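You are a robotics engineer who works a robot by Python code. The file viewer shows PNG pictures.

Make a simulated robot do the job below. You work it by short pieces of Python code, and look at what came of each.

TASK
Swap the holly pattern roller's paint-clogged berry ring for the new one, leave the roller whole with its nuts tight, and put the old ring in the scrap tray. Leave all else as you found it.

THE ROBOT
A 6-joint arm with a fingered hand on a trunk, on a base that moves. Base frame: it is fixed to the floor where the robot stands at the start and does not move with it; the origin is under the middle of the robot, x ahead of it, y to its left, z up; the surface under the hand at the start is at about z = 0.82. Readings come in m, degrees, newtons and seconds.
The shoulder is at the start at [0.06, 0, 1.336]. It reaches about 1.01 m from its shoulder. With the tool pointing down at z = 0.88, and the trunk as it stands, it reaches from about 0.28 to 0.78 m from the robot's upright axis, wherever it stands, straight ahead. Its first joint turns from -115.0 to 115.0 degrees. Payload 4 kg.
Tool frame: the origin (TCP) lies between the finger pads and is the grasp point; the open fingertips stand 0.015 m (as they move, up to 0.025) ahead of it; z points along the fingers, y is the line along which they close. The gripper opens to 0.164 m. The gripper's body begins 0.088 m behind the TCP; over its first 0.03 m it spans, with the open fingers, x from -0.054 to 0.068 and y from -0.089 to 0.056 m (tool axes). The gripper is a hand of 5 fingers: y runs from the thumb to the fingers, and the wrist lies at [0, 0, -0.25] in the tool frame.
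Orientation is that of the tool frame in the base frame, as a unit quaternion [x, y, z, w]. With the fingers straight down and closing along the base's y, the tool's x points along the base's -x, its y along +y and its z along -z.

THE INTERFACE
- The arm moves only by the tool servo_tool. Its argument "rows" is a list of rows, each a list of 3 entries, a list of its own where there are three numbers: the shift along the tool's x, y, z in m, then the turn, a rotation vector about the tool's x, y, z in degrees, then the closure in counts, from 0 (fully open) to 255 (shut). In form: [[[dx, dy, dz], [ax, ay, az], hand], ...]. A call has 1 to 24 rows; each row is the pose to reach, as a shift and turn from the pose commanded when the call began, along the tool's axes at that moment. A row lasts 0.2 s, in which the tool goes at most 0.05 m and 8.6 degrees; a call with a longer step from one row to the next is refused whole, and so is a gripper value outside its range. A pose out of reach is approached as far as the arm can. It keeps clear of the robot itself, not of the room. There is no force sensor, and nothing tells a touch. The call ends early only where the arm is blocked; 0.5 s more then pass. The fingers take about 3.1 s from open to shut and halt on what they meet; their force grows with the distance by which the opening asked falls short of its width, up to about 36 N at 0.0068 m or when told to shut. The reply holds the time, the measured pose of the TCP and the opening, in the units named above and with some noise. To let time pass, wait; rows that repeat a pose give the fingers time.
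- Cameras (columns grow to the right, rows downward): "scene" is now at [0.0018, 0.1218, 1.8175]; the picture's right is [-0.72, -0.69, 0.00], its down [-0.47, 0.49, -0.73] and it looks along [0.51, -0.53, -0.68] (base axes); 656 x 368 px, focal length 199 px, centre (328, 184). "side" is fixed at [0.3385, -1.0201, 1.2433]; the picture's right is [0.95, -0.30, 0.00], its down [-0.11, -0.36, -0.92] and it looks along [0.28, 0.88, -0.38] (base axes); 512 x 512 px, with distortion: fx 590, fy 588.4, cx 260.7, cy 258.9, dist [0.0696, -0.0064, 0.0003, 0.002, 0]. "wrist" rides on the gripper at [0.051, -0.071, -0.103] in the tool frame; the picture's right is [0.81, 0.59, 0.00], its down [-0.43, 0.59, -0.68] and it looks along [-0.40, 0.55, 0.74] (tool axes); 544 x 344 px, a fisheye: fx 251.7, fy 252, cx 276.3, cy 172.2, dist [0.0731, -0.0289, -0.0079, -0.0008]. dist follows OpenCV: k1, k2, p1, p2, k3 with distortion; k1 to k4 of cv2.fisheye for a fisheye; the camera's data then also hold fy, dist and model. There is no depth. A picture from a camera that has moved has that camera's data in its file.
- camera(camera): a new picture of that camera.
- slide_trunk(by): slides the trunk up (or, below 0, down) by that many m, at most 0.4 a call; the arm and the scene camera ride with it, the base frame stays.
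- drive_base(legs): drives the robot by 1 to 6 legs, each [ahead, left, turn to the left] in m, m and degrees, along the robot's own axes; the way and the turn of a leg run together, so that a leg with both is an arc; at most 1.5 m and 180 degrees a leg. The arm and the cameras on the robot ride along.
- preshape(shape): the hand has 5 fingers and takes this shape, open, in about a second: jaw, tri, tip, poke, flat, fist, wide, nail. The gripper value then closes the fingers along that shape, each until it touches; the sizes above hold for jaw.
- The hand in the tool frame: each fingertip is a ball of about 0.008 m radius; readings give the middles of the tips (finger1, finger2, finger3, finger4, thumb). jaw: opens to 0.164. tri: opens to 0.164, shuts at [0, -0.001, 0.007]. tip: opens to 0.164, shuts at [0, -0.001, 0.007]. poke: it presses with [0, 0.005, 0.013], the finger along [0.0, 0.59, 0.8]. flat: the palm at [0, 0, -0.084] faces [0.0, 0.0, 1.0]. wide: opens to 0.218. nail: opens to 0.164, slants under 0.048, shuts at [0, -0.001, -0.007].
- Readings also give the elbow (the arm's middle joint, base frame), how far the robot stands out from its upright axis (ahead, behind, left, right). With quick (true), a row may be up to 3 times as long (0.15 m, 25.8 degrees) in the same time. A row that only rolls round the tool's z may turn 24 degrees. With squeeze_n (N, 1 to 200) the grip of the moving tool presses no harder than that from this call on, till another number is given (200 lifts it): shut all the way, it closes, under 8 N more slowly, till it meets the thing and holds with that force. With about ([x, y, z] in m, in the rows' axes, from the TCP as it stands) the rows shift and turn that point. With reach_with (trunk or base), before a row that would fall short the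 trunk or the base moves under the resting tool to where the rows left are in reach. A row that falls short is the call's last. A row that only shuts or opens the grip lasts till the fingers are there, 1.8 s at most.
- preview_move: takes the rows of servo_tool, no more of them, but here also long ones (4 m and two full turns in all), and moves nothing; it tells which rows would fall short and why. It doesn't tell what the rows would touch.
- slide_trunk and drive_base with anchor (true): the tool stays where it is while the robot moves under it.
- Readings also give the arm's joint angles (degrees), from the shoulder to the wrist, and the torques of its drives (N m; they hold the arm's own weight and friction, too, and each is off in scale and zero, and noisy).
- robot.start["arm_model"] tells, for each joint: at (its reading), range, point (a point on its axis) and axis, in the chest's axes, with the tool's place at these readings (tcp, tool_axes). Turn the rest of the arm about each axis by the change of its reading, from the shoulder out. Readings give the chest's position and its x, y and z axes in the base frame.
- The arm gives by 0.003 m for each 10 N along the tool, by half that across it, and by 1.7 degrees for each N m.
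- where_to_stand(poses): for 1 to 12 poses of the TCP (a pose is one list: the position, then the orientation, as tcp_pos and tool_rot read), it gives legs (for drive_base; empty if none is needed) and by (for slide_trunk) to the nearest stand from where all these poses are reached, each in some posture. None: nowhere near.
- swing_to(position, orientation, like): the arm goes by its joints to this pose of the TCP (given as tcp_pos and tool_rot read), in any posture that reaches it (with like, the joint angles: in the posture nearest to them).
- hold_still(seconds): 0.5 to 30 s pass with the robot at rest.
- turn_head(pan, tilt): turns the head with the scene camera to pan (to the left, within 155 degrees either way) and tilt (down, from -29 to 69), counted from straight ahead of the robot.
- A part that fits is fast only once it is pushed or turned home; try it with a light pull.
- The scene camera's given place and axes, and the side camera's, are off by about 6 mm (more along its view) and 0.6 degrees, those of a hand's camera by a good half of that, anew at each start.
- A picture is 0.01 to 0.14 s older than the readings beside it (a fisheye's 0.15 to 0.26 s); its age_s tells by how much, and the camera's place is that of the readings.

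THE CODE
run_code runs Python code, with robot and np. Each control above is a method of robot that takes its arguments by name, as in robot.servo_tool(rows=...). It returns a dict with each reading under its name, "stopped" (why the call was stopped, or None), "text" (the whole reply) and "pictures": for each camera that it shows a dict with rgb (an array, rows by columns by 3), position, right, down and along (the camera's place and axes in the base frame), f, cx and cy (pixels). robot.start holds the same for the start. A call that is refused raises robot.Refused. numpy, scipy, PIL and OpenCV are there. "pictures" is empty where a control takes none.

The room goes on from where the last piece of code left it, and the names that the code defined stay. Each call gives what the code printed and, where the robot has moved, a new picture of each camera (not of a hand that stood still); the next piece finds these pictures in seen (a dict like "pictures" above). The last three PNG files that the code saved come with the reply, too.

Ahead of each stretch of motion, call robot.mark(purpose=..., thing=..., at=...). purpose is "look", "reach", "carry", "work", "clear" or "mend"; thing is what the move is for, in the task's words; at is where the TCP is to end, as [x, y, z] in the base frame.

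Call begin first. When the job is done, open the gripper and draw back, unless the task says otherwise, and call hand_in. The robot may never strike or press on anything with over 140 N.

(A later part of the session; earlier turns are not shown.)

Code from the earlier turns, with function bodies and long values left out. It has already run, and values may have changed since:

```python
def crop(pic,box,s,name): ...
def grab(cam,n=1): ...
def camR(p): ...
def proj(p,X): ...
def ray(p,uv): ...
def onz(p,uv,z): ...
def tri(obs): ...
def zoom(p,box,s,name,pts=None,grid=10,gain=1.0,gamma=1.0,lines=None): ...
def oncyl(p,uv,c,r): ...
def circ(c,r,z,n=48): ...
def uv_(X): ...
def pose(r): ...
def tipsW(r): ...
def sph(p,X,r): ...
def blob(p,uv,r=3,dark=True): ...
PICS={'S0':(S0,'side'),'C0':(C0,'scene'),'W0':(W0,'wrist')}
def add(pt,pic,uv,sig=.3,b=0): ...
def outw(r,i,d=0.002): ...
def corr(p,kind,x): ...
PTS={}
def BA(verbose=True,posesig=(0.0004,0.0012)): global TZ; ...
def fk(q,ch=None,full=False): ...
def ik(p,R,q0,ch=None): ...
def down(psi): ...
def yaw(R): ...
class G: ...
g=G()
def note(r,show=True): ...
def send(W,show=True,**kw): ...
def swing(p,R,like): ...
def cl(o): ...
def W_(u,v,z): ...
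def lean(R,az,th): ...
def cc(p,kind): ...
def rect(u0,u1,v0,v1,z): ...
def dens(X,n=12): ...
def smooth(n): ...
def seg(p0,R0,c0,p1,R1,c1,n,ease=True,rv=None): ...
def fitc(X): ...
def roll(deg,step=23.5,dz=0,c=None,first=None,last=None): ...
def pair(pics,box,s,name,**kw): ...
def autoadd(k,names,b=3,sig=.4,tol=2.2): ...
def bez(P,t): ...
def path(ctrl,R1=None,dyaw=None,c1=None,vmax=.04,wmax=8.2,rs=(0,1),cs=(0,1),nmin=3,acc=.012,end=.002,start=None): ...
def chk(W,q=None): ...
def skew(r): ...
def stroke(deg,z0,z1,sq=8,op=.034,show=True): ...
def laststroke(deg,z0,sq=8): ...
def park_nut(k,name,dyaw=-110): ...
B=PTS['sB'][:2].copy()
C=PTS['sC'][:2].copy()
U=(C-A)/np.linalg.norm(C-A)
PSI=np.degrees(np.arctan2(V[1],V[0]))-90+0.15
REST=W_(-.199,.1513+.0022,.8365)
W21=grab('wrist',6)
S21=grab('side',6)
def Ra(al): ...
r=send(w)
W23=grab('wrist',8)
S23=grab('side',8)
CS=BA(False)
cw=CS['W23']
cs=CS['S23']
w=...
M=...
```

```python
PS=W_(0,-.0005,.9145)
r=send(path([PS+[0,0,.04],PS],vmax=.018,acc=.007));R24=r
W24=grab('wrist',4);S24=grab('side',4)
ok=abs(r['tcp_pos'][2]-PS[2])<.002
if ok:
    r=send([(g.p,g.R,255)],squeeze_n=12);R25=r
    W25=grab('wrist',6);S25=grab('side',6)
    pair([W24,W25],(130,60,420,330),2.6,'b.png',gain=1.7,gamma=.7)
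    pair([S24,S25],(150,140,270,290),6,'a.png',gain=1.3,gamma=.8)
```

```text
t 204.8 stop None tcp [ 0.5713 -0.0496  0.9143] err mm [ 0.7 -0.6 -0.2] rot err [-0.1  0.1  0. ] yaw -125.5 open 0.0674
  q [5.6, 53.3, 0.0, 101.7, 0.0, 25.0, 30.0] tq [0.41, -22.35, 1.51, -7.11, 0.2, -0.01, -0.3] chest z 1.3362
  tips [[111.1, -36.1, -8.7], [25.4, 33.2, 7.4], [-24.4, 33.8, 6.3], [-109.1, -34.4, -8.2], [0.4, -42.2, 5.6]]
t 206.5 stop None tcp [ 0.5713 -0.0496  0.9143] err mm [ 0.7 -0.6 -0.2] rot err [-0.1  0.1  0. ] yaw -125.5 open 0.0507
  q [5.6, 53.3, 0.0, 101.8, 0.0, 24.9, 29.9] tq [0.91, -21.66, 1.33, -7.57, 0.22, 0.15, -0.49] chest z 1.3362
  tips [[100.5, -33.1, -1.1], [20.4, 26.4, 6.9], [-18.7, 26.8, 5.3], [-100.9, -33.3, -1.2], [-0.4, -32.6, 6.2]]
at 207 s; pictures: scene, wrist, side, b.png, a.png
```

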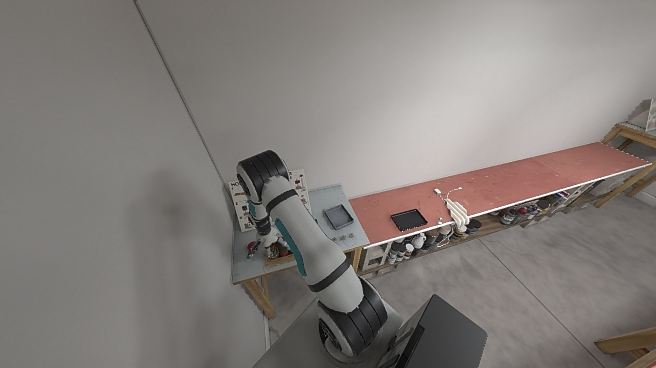

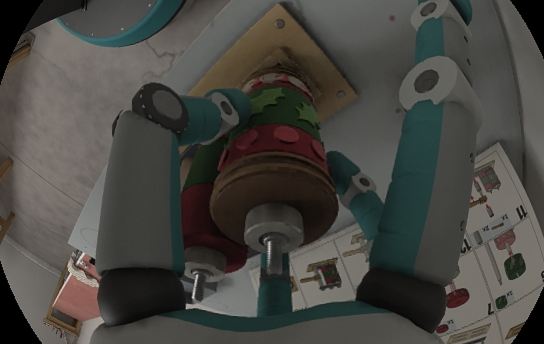

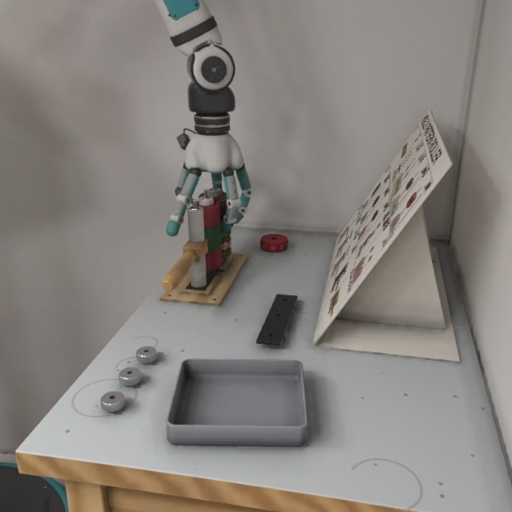

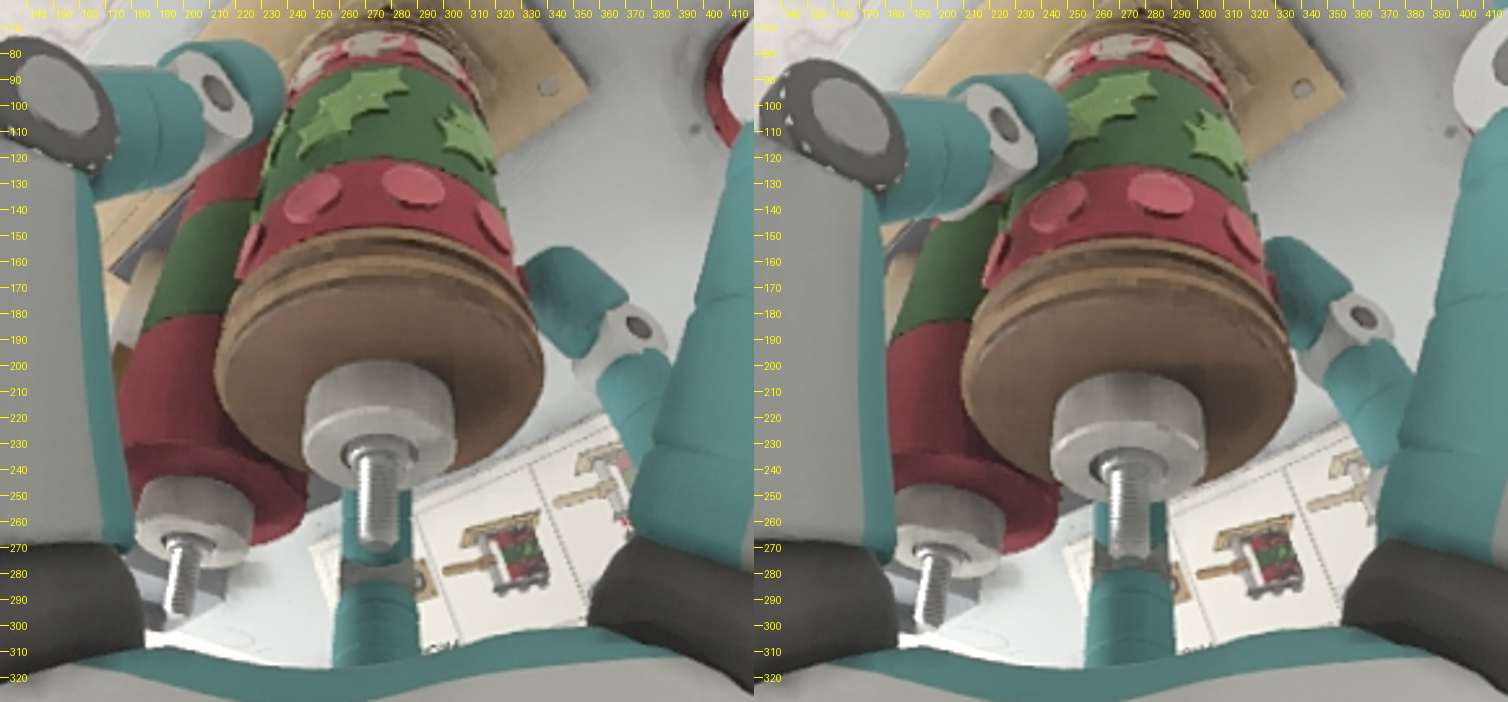

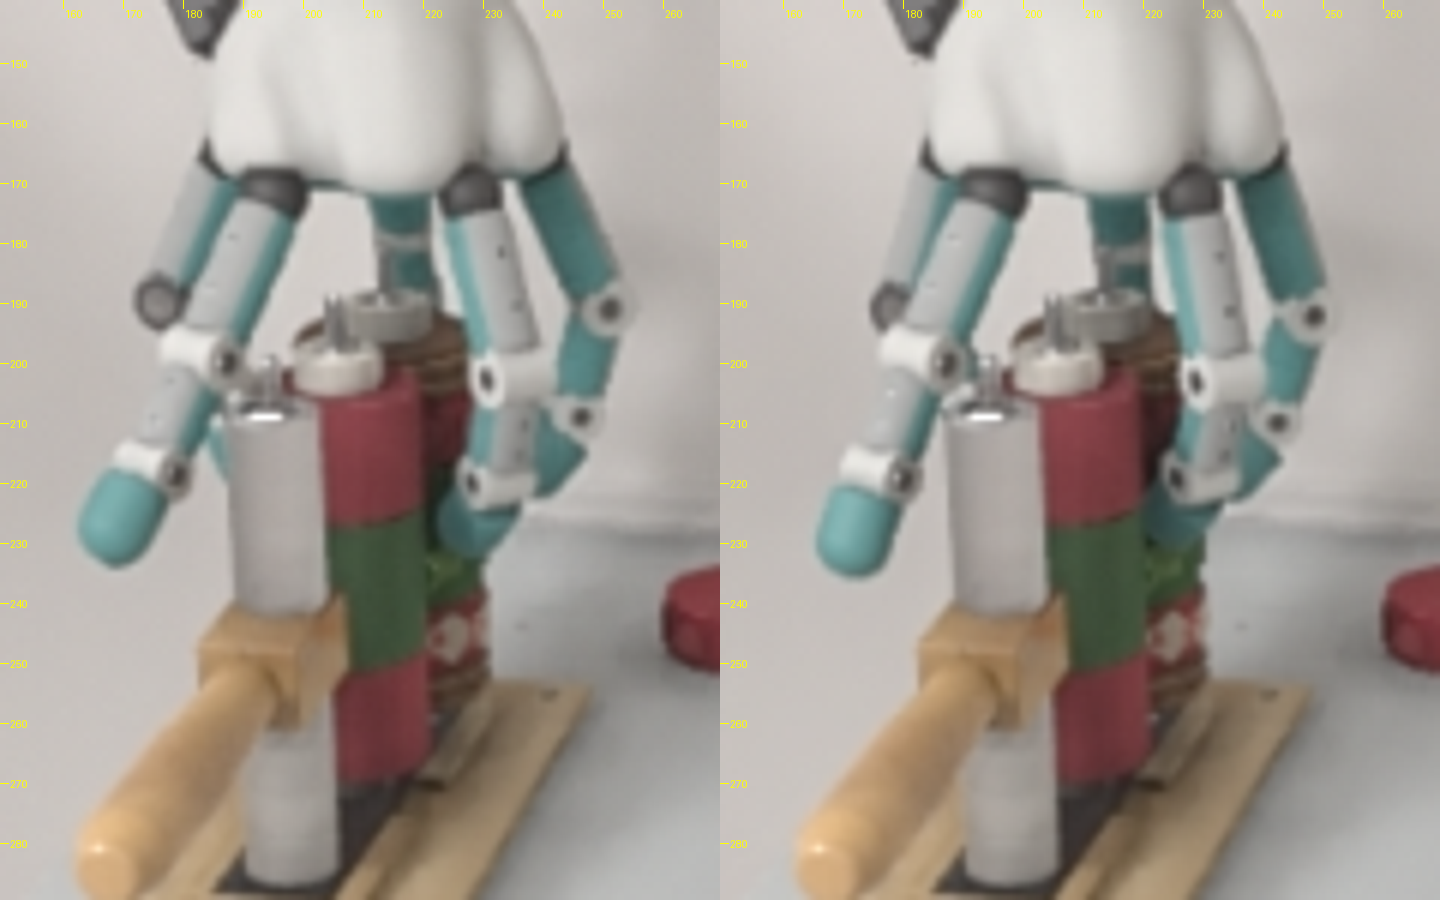

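```python
SP=W_(-.02,.14,.8585)
robot.mark(purpose='carry',thing='rings above the clogged one',at=list(map(float,SP)))
PS2=W_(.0003,-.0014,.9145)
r=send([(PS2+[0,0,z],g.R,255) for z in (.001,.004,.009,.016,.022,.025)]);R26=r
W26=grab('wrist',4);S26=grab('side',4)
pair([W25,W26],(130,40,420,330),2.6,'b.png',gain=1.7,gamma=.7)
pair([S23,S26],(150,140,270,305),6,'a.png',gain=1.3,gamma=.8)
```

```text
t 208.1 stop None tcp [ 0.5703 -0.0475  0.9387] err mm [ 0.3  0.8 -0.8] rot err [-0.1  0.1  0. ] yaw -125.5 open 0.0507
  q [5.5, 49.8, 0.0, 103.6, 0.0, 26.7, 30.1] tq [-0.09, -21.49, 1.84, -7.6, 0.29, 0.44, -0.32] chest z 1.3362
  tips [[99.7, -32.0, 0.3], [20.4, 26.4, 6.9], [-18.7, 26.8, 5.3], [-90.3, -29.0, 5.1], [-0.4, -32.6, 6.2]]
at 208 s; pictures: scene, wrist, side, b.png, a.png
```

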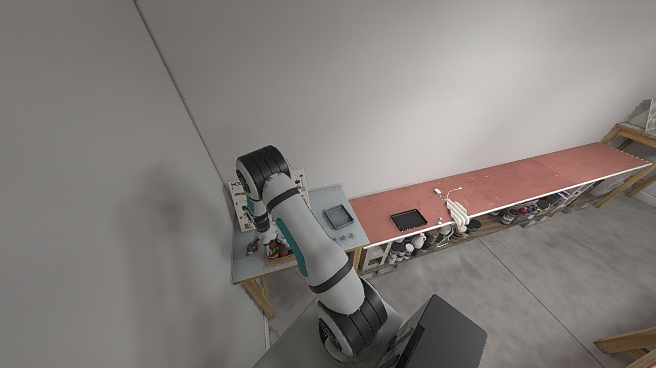

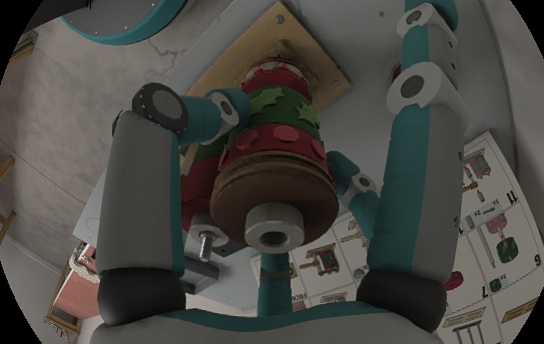

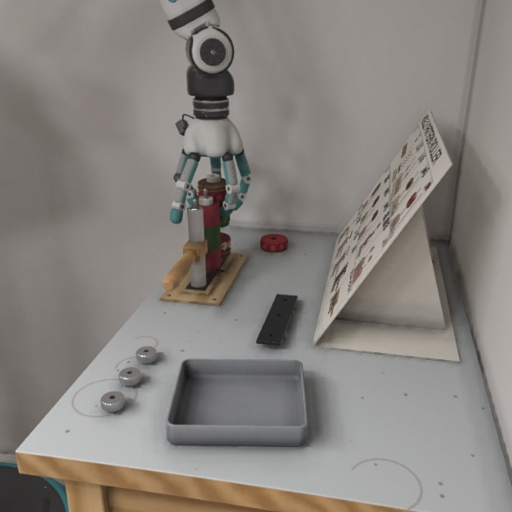

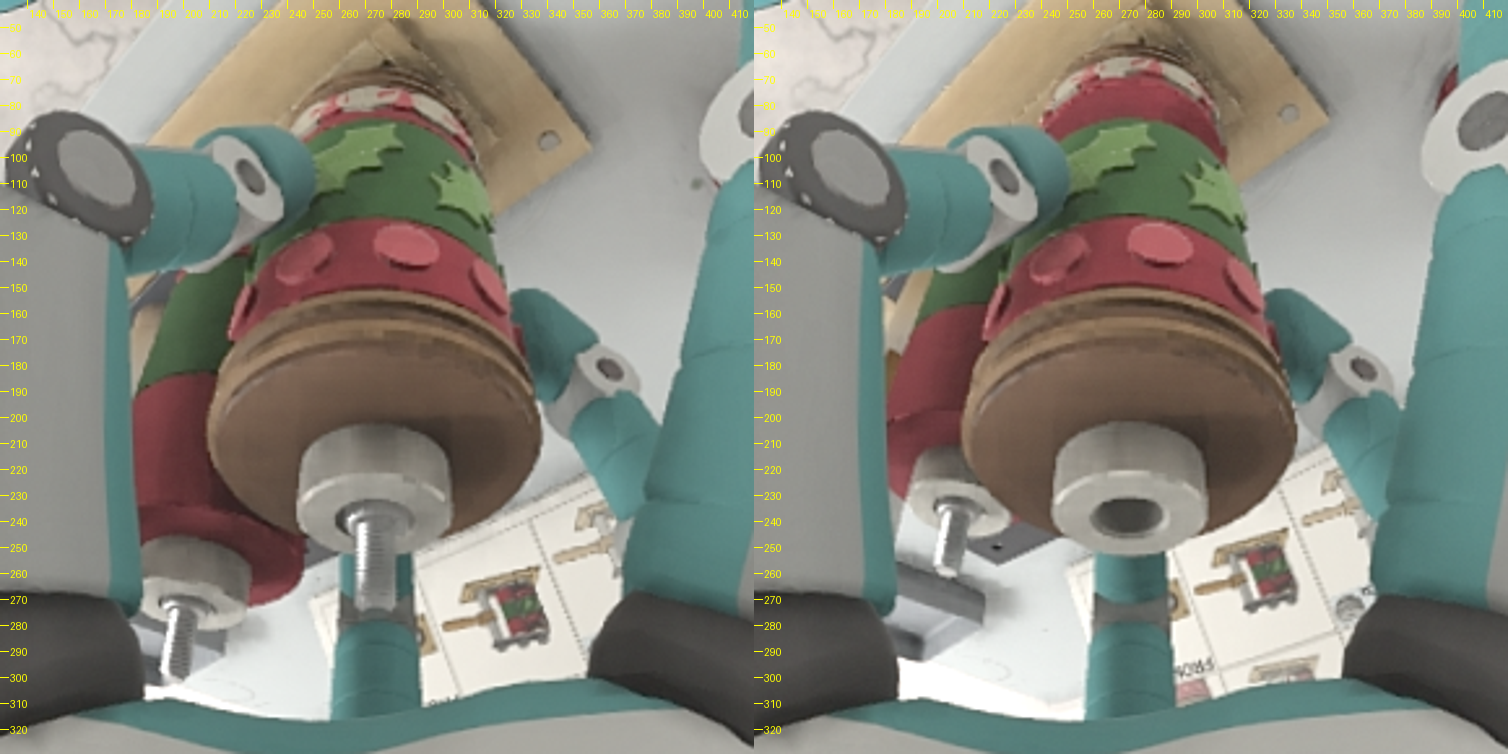

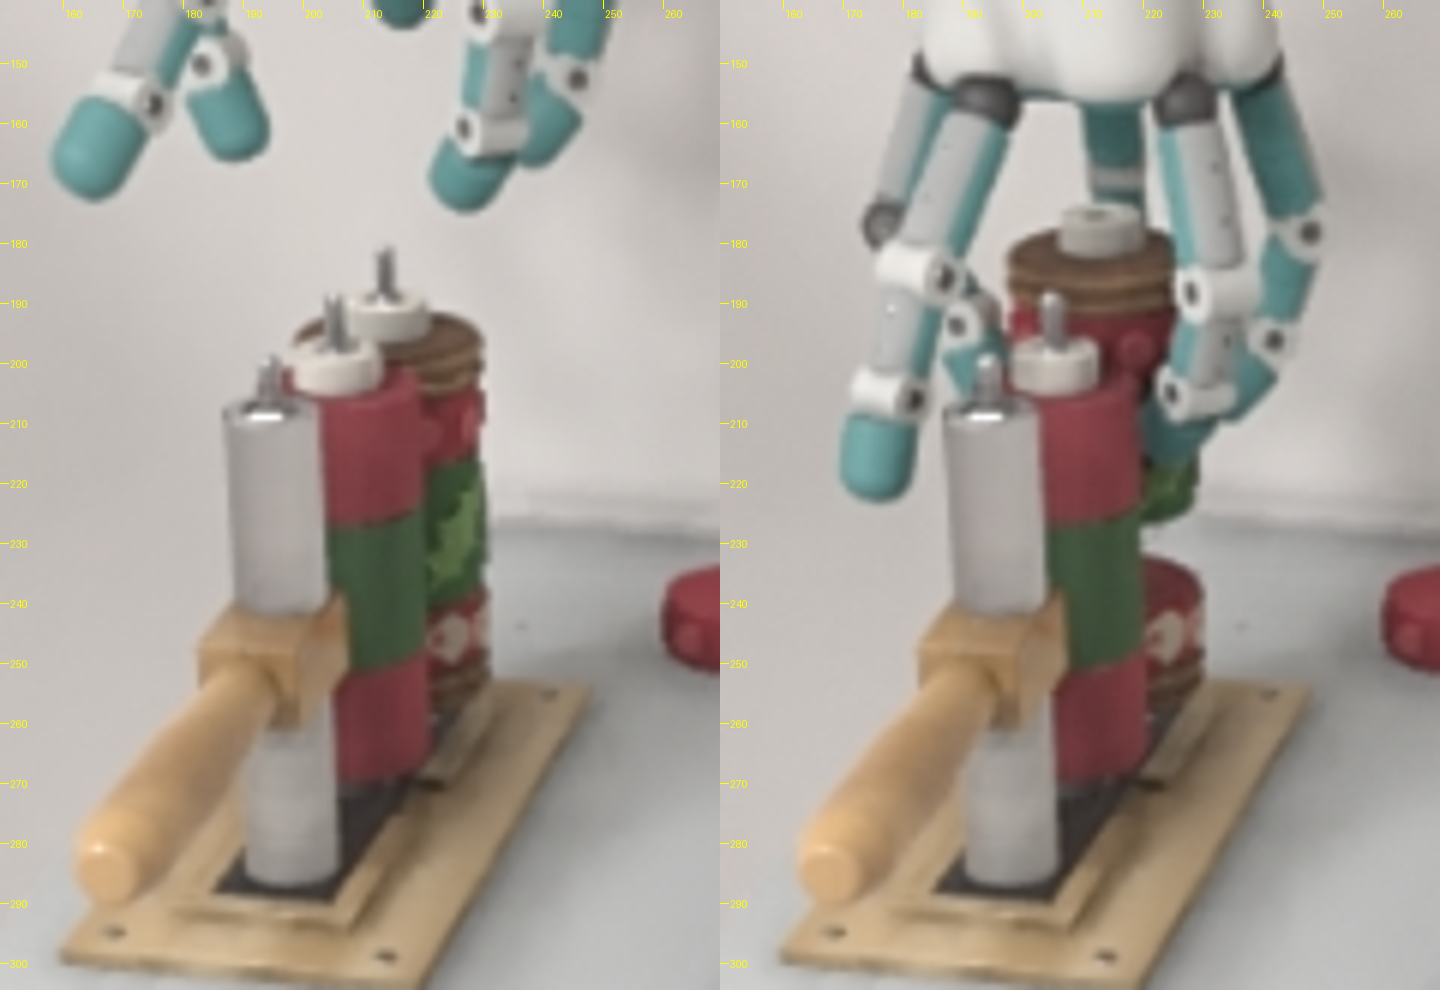

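```python
top=W_(.0003,-.0011,1.034)
r=send(path([top],vmax=.014,acc=.006));R27=r
W27=grab('wrist',6);S27=grab('side',6)
pair([W26,W27],(130,40,420,330),2.6,'b.png',gain=1.7,gamma=.7)
zoom(S27,(150,90,290,305),6,'a.png',gain=1.3,gamma=.8)
```

```text
t 210.3 stop None tcp [ 0.572  -0.0491  1.035 ] err mm [ 1.7 -0.7  1. ] rot err [-0.1  0.1  0. ] yaw -125.5 open 0.0463
  q [5.5, 37.4, 0.0, 107.2, 0.0, 35.4, 30.0] tq [0.32, -19.81, 1.57, -9.49, 0.21, 0.11, -0.3] chest z 1.3362
  tips [[99.7, -32.0, 0.3], [18.9, 24.5, 5.6], [-16.7, 23.9, 5.0], [-89.3, -28.6, 4.9], [0.0, -30.0, 5.7]]
at 210 s; pictures: scene, wrist, side, b.png, a.png
```

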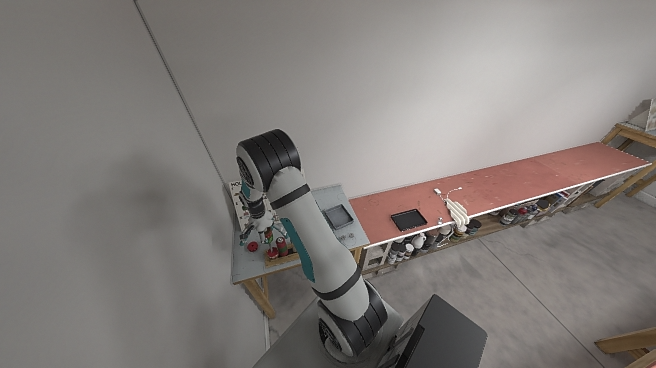

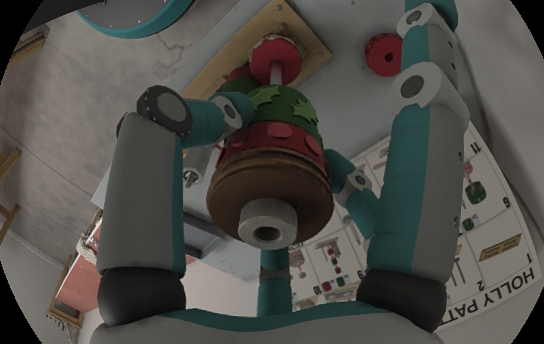

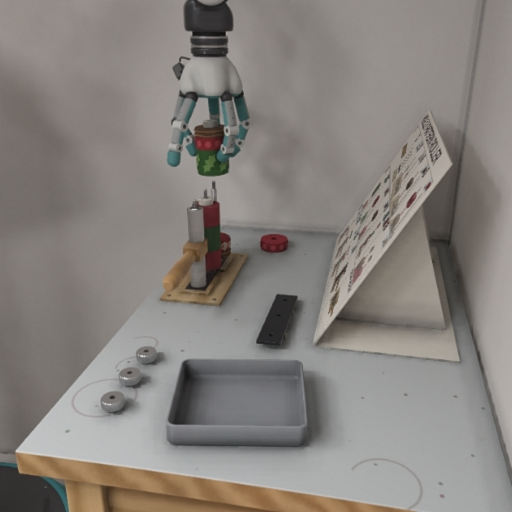

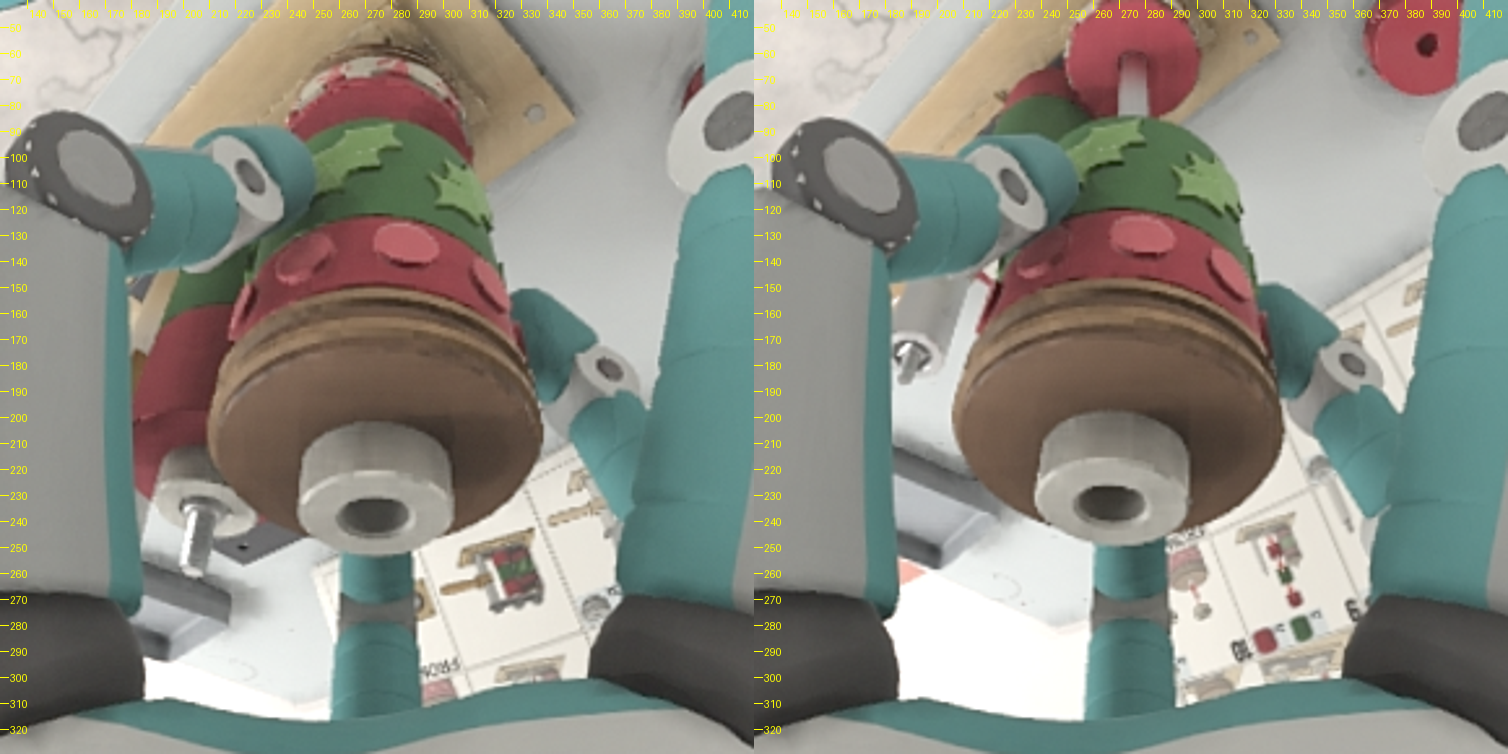

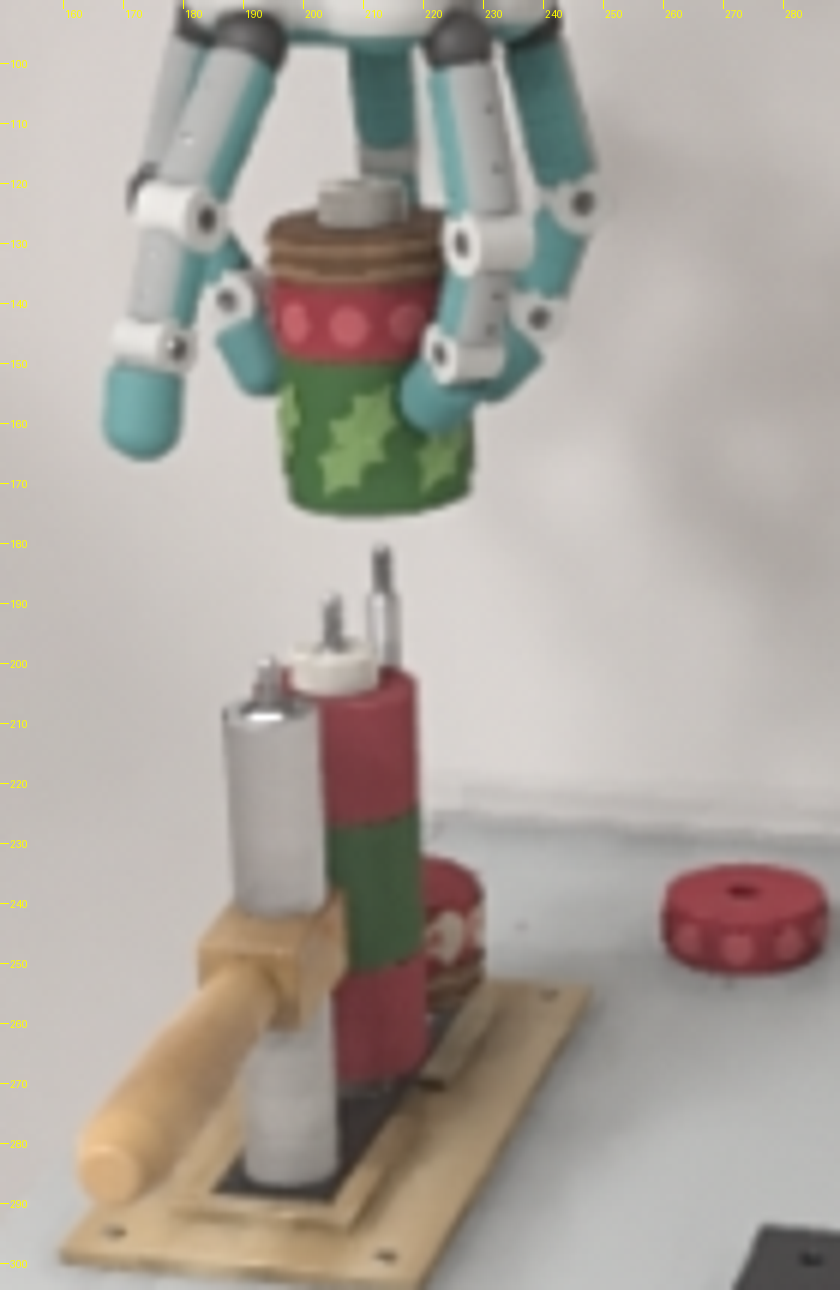

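```python
SP=W_(-.02,.14,.8582)
w=path([W_(-.01,.08,1.045),SP+[0,0,.19],SP+[0,0,.12],SP+[0,0,.004]],vmax=.024,acc=.005)
w+=[(SP+[0,0,z],g.R,255) for z in (.002,0)]
print([np.round(np.r_[uv_(x[0]),x[0][2]],3).tolist() for x in w]);chk(w)
r=send(w);R28=r
W28=grab('wrist',6);S28=grab('side',6)
pair([W27,W28],(130,40,420,330),2.6,'b.png',gain=1.7,gamma=.7)
zoom(S28,(200,170,350,310),7,'a.png',gain=1.3,gamma=.8)
```

```text
[[-0.0, 0.002, 1.034], [-0.001, 0.011, 1.036], [-0.003, 0.024, 1.037], [-0.005, 0.042, 1.039], [-0.008, 0.064, 1.039], [-0.012, 0.087, 1.035], [-0.015, 0.108, 1.025], [-0.017, 0.123, 1.008], [-0.019, 0.132, 0.986], [-0.019, 0.136, 0.963], [-0.02, 0.138, 0.941], [-0.02, 0.139, 0.921], [-0.02, 0.14, 0.904], [-0.02, 0.14, 0.89], [-0.02, 0.14, 0.879], [-0.02, 0.14, 0.87], [-0.02, 0.14, 0.865], [-0.02, 0.14, 0.862], [-0.02, 0.14, 0.86], [-0.02, 0.14, 0.858]]
rows 20 q min [ 6. 38.  0. 66.  0. 36. 23.] max [ 12.  74.   0. 106.   0.  45.  30.] end [12. 74.  0. 66.  0. 40. 23.]
t 214.7 stop None tcp [ 0.6831 -0.1354  0.8615] err mm [0.1 0.2 3.3] rot err [-0.1  0.1 -0.1] yaw -125.6 open 0.0462
  q [12.4, 73.6, 0.0, 66.8, 0.0, 39.7, 23.1] tq [0.68, -22.89, 1.75, -8.24, 0.22, 0.02, -0.4] chest z 1.3363
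  tips [[99.7, -32.0, 0.3], [17.7, 24.0, 6.5], [-18.5, 23.9, 6.1], [-89.3, -28.6, 4.9], [0.0, -30.0, 5.7]]
at 215 s; pictures: scene, wrist, side, b.png, a.png
```

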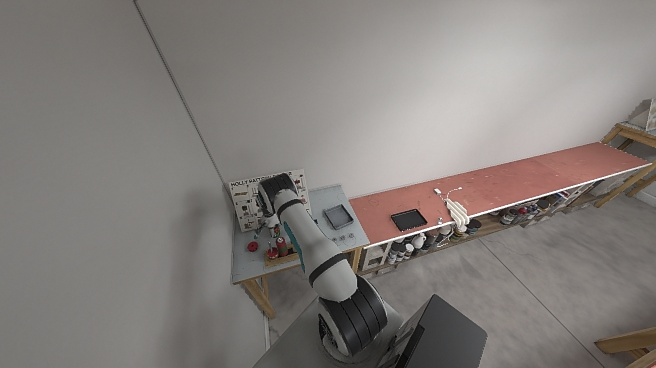

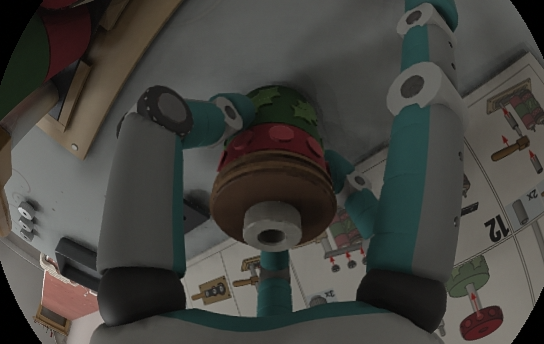

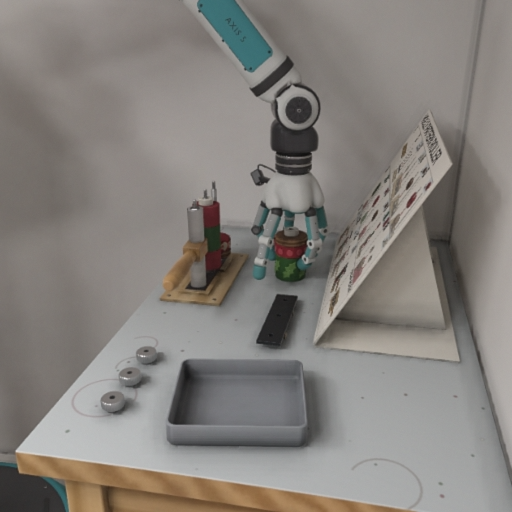

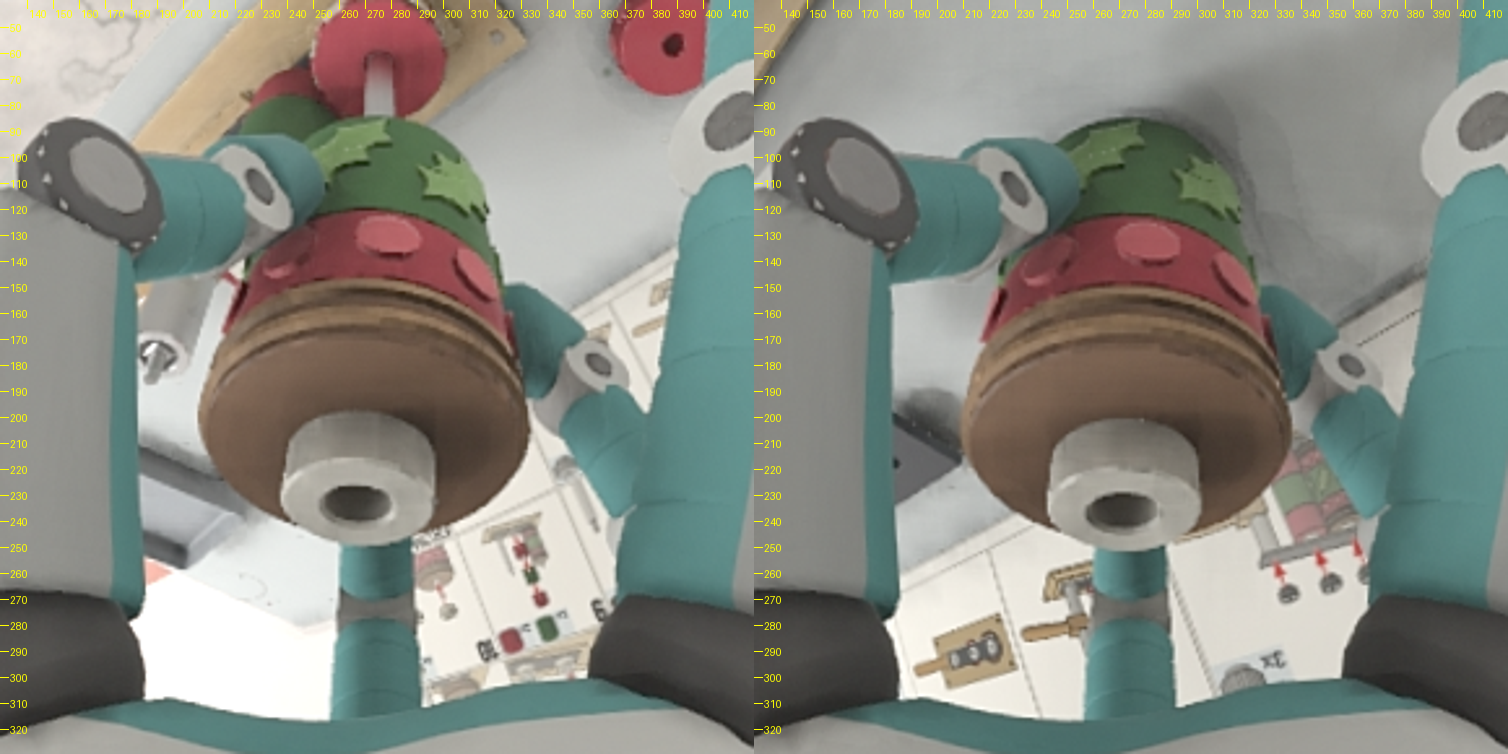

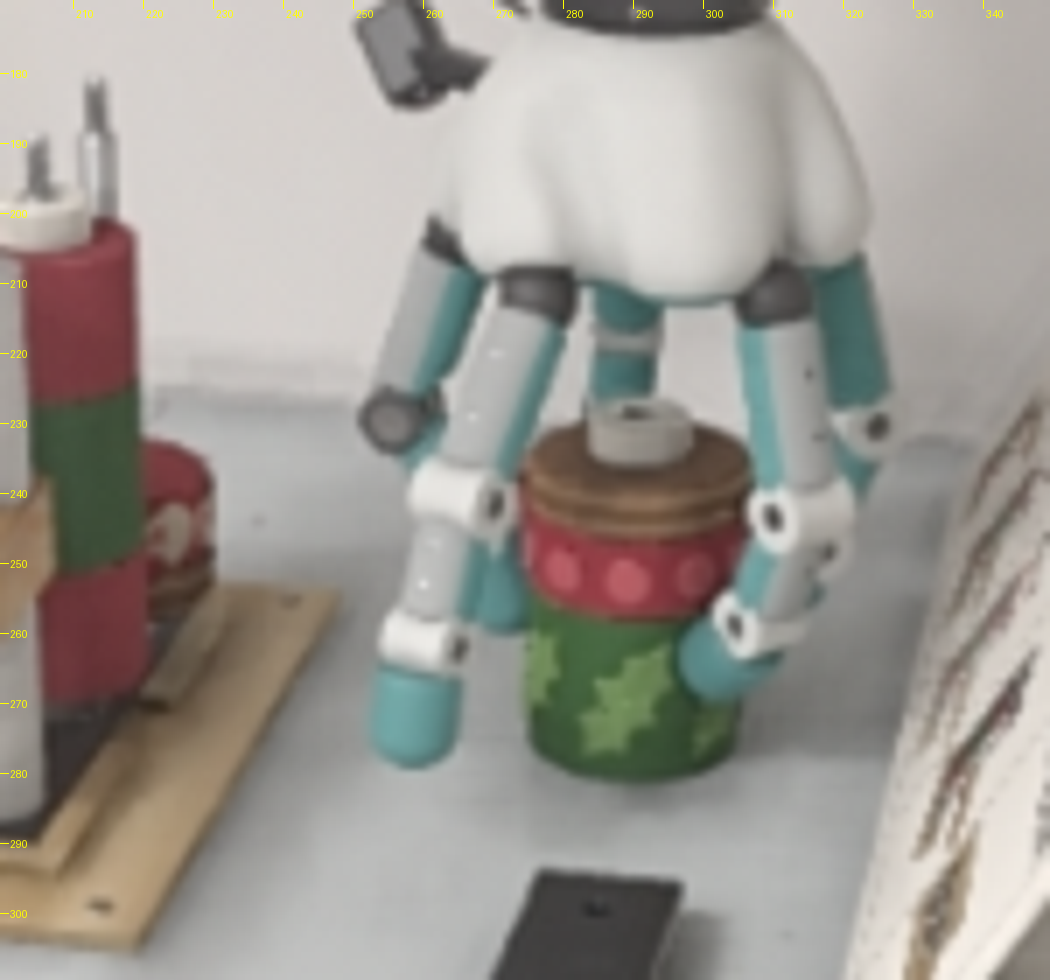

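```python
robot.mark(purpose='clear',thing='rings above the clogged one',at=list(map(float,g.p+[0,0,.08])))
p=g.p+[0,0,.0028]
r=send([(p,g.R,255),(p,g.R,cl(.068))]);R29=r
W29=grab('wrist',6);S29=grab('side',6)
CR=W_(0,-.0012,0)[:2]
RT=lean(Ra(100),10,18)
def TP(s,zc,R=None): 
    R=RT if R is None else R
    return np.r_[CR,zc]-R.apply([0,s,.0065])
print(TP(.04,.867),uv_(TP(.04,.867)),RT.apply([0,0,1])[:2]@U,RT.apply([0,1,0])[:2]@U)
robot.mark(purpose='reach',thing='clogged berry ring',at=list(map(float,TP(.04,.867))))
hv=TP(.04,.935)
w=path([g.p+[0,0,.16],g.p+[0,0,.27],hv+[0,0,.2],hv+[0,0,.14],hv],R1=RT,rs=(.27,.72),c1=cl(.116),cs=(.25,.7),vmax=.035)
print([np.round(np.r_[uv_(x[0]),x[0][2]],3).tolist() for x in w]);Q=chk(w)
def handpts(p,R,o):
    rr=o/2+.008;P=[]
    for a,r_ in ((-18,.117),(54,rr),(126,rr),(198,.117),(270,rr)):
        d=np.array([np.cos(np.radians(a)),np.sin(np.radians(a)),0]);zt=.0075 if r_<.1 else -.006
        kn=d*(.046+.35*r_)+[0,0,-.042];b=d*.044+[0,0,-.085];t=d*r_+[0,0,zt]
        P+=list(np.linspace(b,kn,5))+list(np.linspace(kn,t,6))
    P+=[np.array([.051,-.071,-.103])+.01*np.array(v) for v in ((1,-1,0),(1,-1,-1),(0,0,1))]
    return p+R.apply(np.array(P))
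def clear(W,obs):
    out={}
    for p,R,c in W:
        X=handpts(p,R,.164*(1-c/255));uv=np.array([uv_(x) for x in X])
        for n,(u,v,rad,zt) in obs.items():
            dr=np.hypot(uv[:,0]-u,uv[:,1]-v)-rad;dz=X[:,2]-zt
            d=np.where((dr>0)&(dz>0),np.hypot(dr,dz),np.maximum(dr,dz))-.0105
            out[n]=min(out.get(n,9),d.min())
        out['table']=min(out.get('table',9),(X[:,2]-.8195-.0105).min());out['wall']=min(out.get('wall',9),(.21-uv[:,0]-.0105).min())
        out['card']=min(out.get('card',9),((.207+(X[:,2]-.82)*.577-uv[:,1])*.866-.0105).min())
    print({k:round(v*1000) for k,v in out.items()})
OB={'rodC':(0,0,.005,.977),'rodB':(-.052,0,.005,.977),'inker':(-.052,0,.0225,.953),'spB':(-.052,0,.012,.963),'A':(-.112,0,.013,.977),'block':(-.12,0,.025,.91),'stack':(-.02,.14,.027,.905),'new':(.105,.0866,.027,.84),'old':(0,0,.027,.875)}
clear(w,OB);clear([(TP(.04,z),RT,cl(.116)) for z in np.linspace(.935,.867,8)],OB)
```

```text
t 216.6 stop None tcp [ 0.6827 -0.1352  0.8614] err mm [-0.3  0.4  0.4] rot err [-0.1  0.1  0. ] yaw -125.5 open 0.0677
  q [12.4, 73.4, 0.0, 67.2, 0.0, 39.4, 23.2] tq [0.04, -25.62, 1.31, -9.6, 0.29, 0.1, -0.33] chest z 1.3373
  tips [[109.7, -36.4, -7.6], [24.9, 33.6, 6.6], [-24.7, 34.0, 6.4], [-110.6, -36.2, -8.4], [-0.7, -41.7, 6.2]]
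[ 0.5955 -0.0177  0.8608] [0.0394 0.0058] -0.304322331872978 -0.9366078308002487
[[-0.02, 0.14, 0.869], [-0.02, 0.14, 0.889], [-0.02, 0.139, 0.919], [-0.019, 0.138, 0.953], [-0.017, 0.134, 0.985], [-0.016, 0.131, 1.002], [-0.014, 0.127, 1.018], [-0.012, 0.122, 1.034], [-0.009, 0.115, 1.05], [-0.005, 0.106, 1.064], [-0.0, 0.096, 1.076], [0.005, 0.082, 1.085], [0.012, 0.068, 1.09], [0.019, 0.052, 1.088], [0.025, 0.038, 1.081], [0.03, 0.027, 1.069], [0.034, 0.019, 1.054], [0.037, 0.01, 1.022], [0.039, 0.007, 0.99], [0.039, 0.006, 0.965], [0.039, 0.006, 0.946], [0.039, 0.006, 0.934], [0.039, 0.006, 0.929]]
rows 23 q min [ -4.  42.   0.  68. -17.  40.  23.] max [ 12.  73.   0.  90.   0.  58. 147.] end [ -4.  60.   0.  86. -17.  48. 147.]
{'rodC': 24, 'rodB': 32, 'inker': 15, 'spB': 25, 'A': 53, 'block': 57, 'stack': 4, 'new': 25, 'old': 53, 'table': 32, 'wall': 60, 'card': 37}
{'rodC': 20, 'rodB': 32, 'inker': 15, 'spB': 25, 'A': 75, 'block': 71, 'stack': 41, 'new': 26, 'old': 2, 'table': 3, 'wall': 60, 'card': 81}
at 217 s; pictures: scene, wrist, side
```

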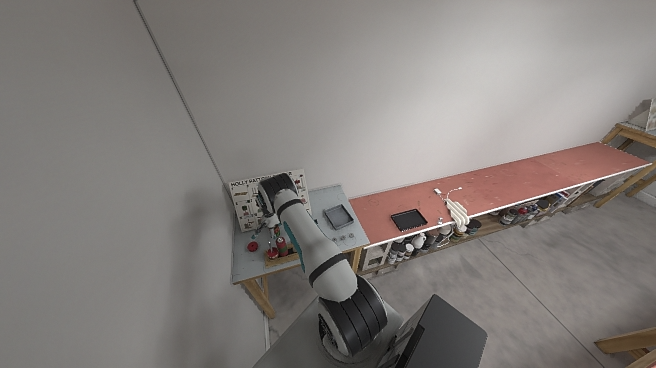

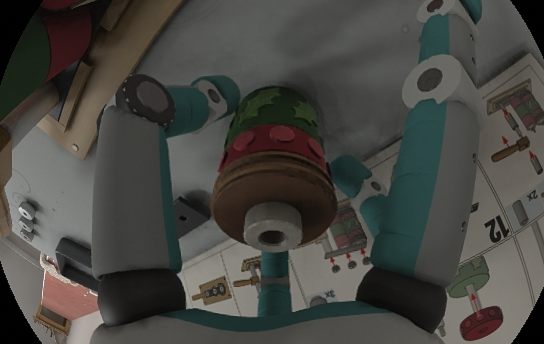

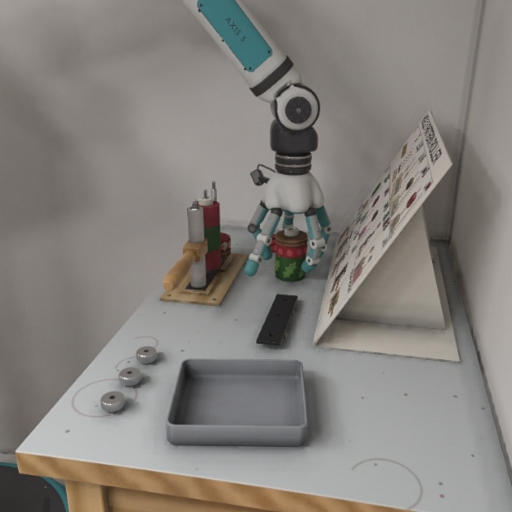

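```python
r=send(w);R30=r
W30=grab('wrist',6);S30=grab('side',6)
cw=cc(W30,'wrist');cs=cc(S30,'side')
M=[circ(CR,.026,.874),circ(CR,.026,.853),circ(CR,.003,.977),circ(CR,.005,.874)]
zoom(W30,(100,0,450,344),3.5,'b.png',gain=1.6,gamma=.8,lines=[proj(cw,m) for m in M],grid=20)
zoom(S30,(150,90,330,305),6,'a.png',gain=1.3,gamma=.8,lines=[proj(cs,m) for m in M])
```

```text
t 221.6 stop None tcp [ 0.5957 -0.0181  0.9289] err mm [ 0.2 -0.4  0.1] rot err [-0.1  0.3 -0.1] yaw 140.5 open 0.1144
  q [-4.0, 59.8, 0.0, 85.8, -17.3, 48.5, 146.7] tq [1.4, -24.0, 1.33, -7.8, 0.07, 0.26, -0.38] chest z 1.3365
  tips [[109.7, -36.4, -7.6], [37.7, 53.2, 7.1], [-39.1, 52.9, 6.9], [-112.4, -37.3, -10.9], [0.4, -65.4, 6.3]]
at 222 s; pictures: scene, wrist, side, b.png, a.png
```

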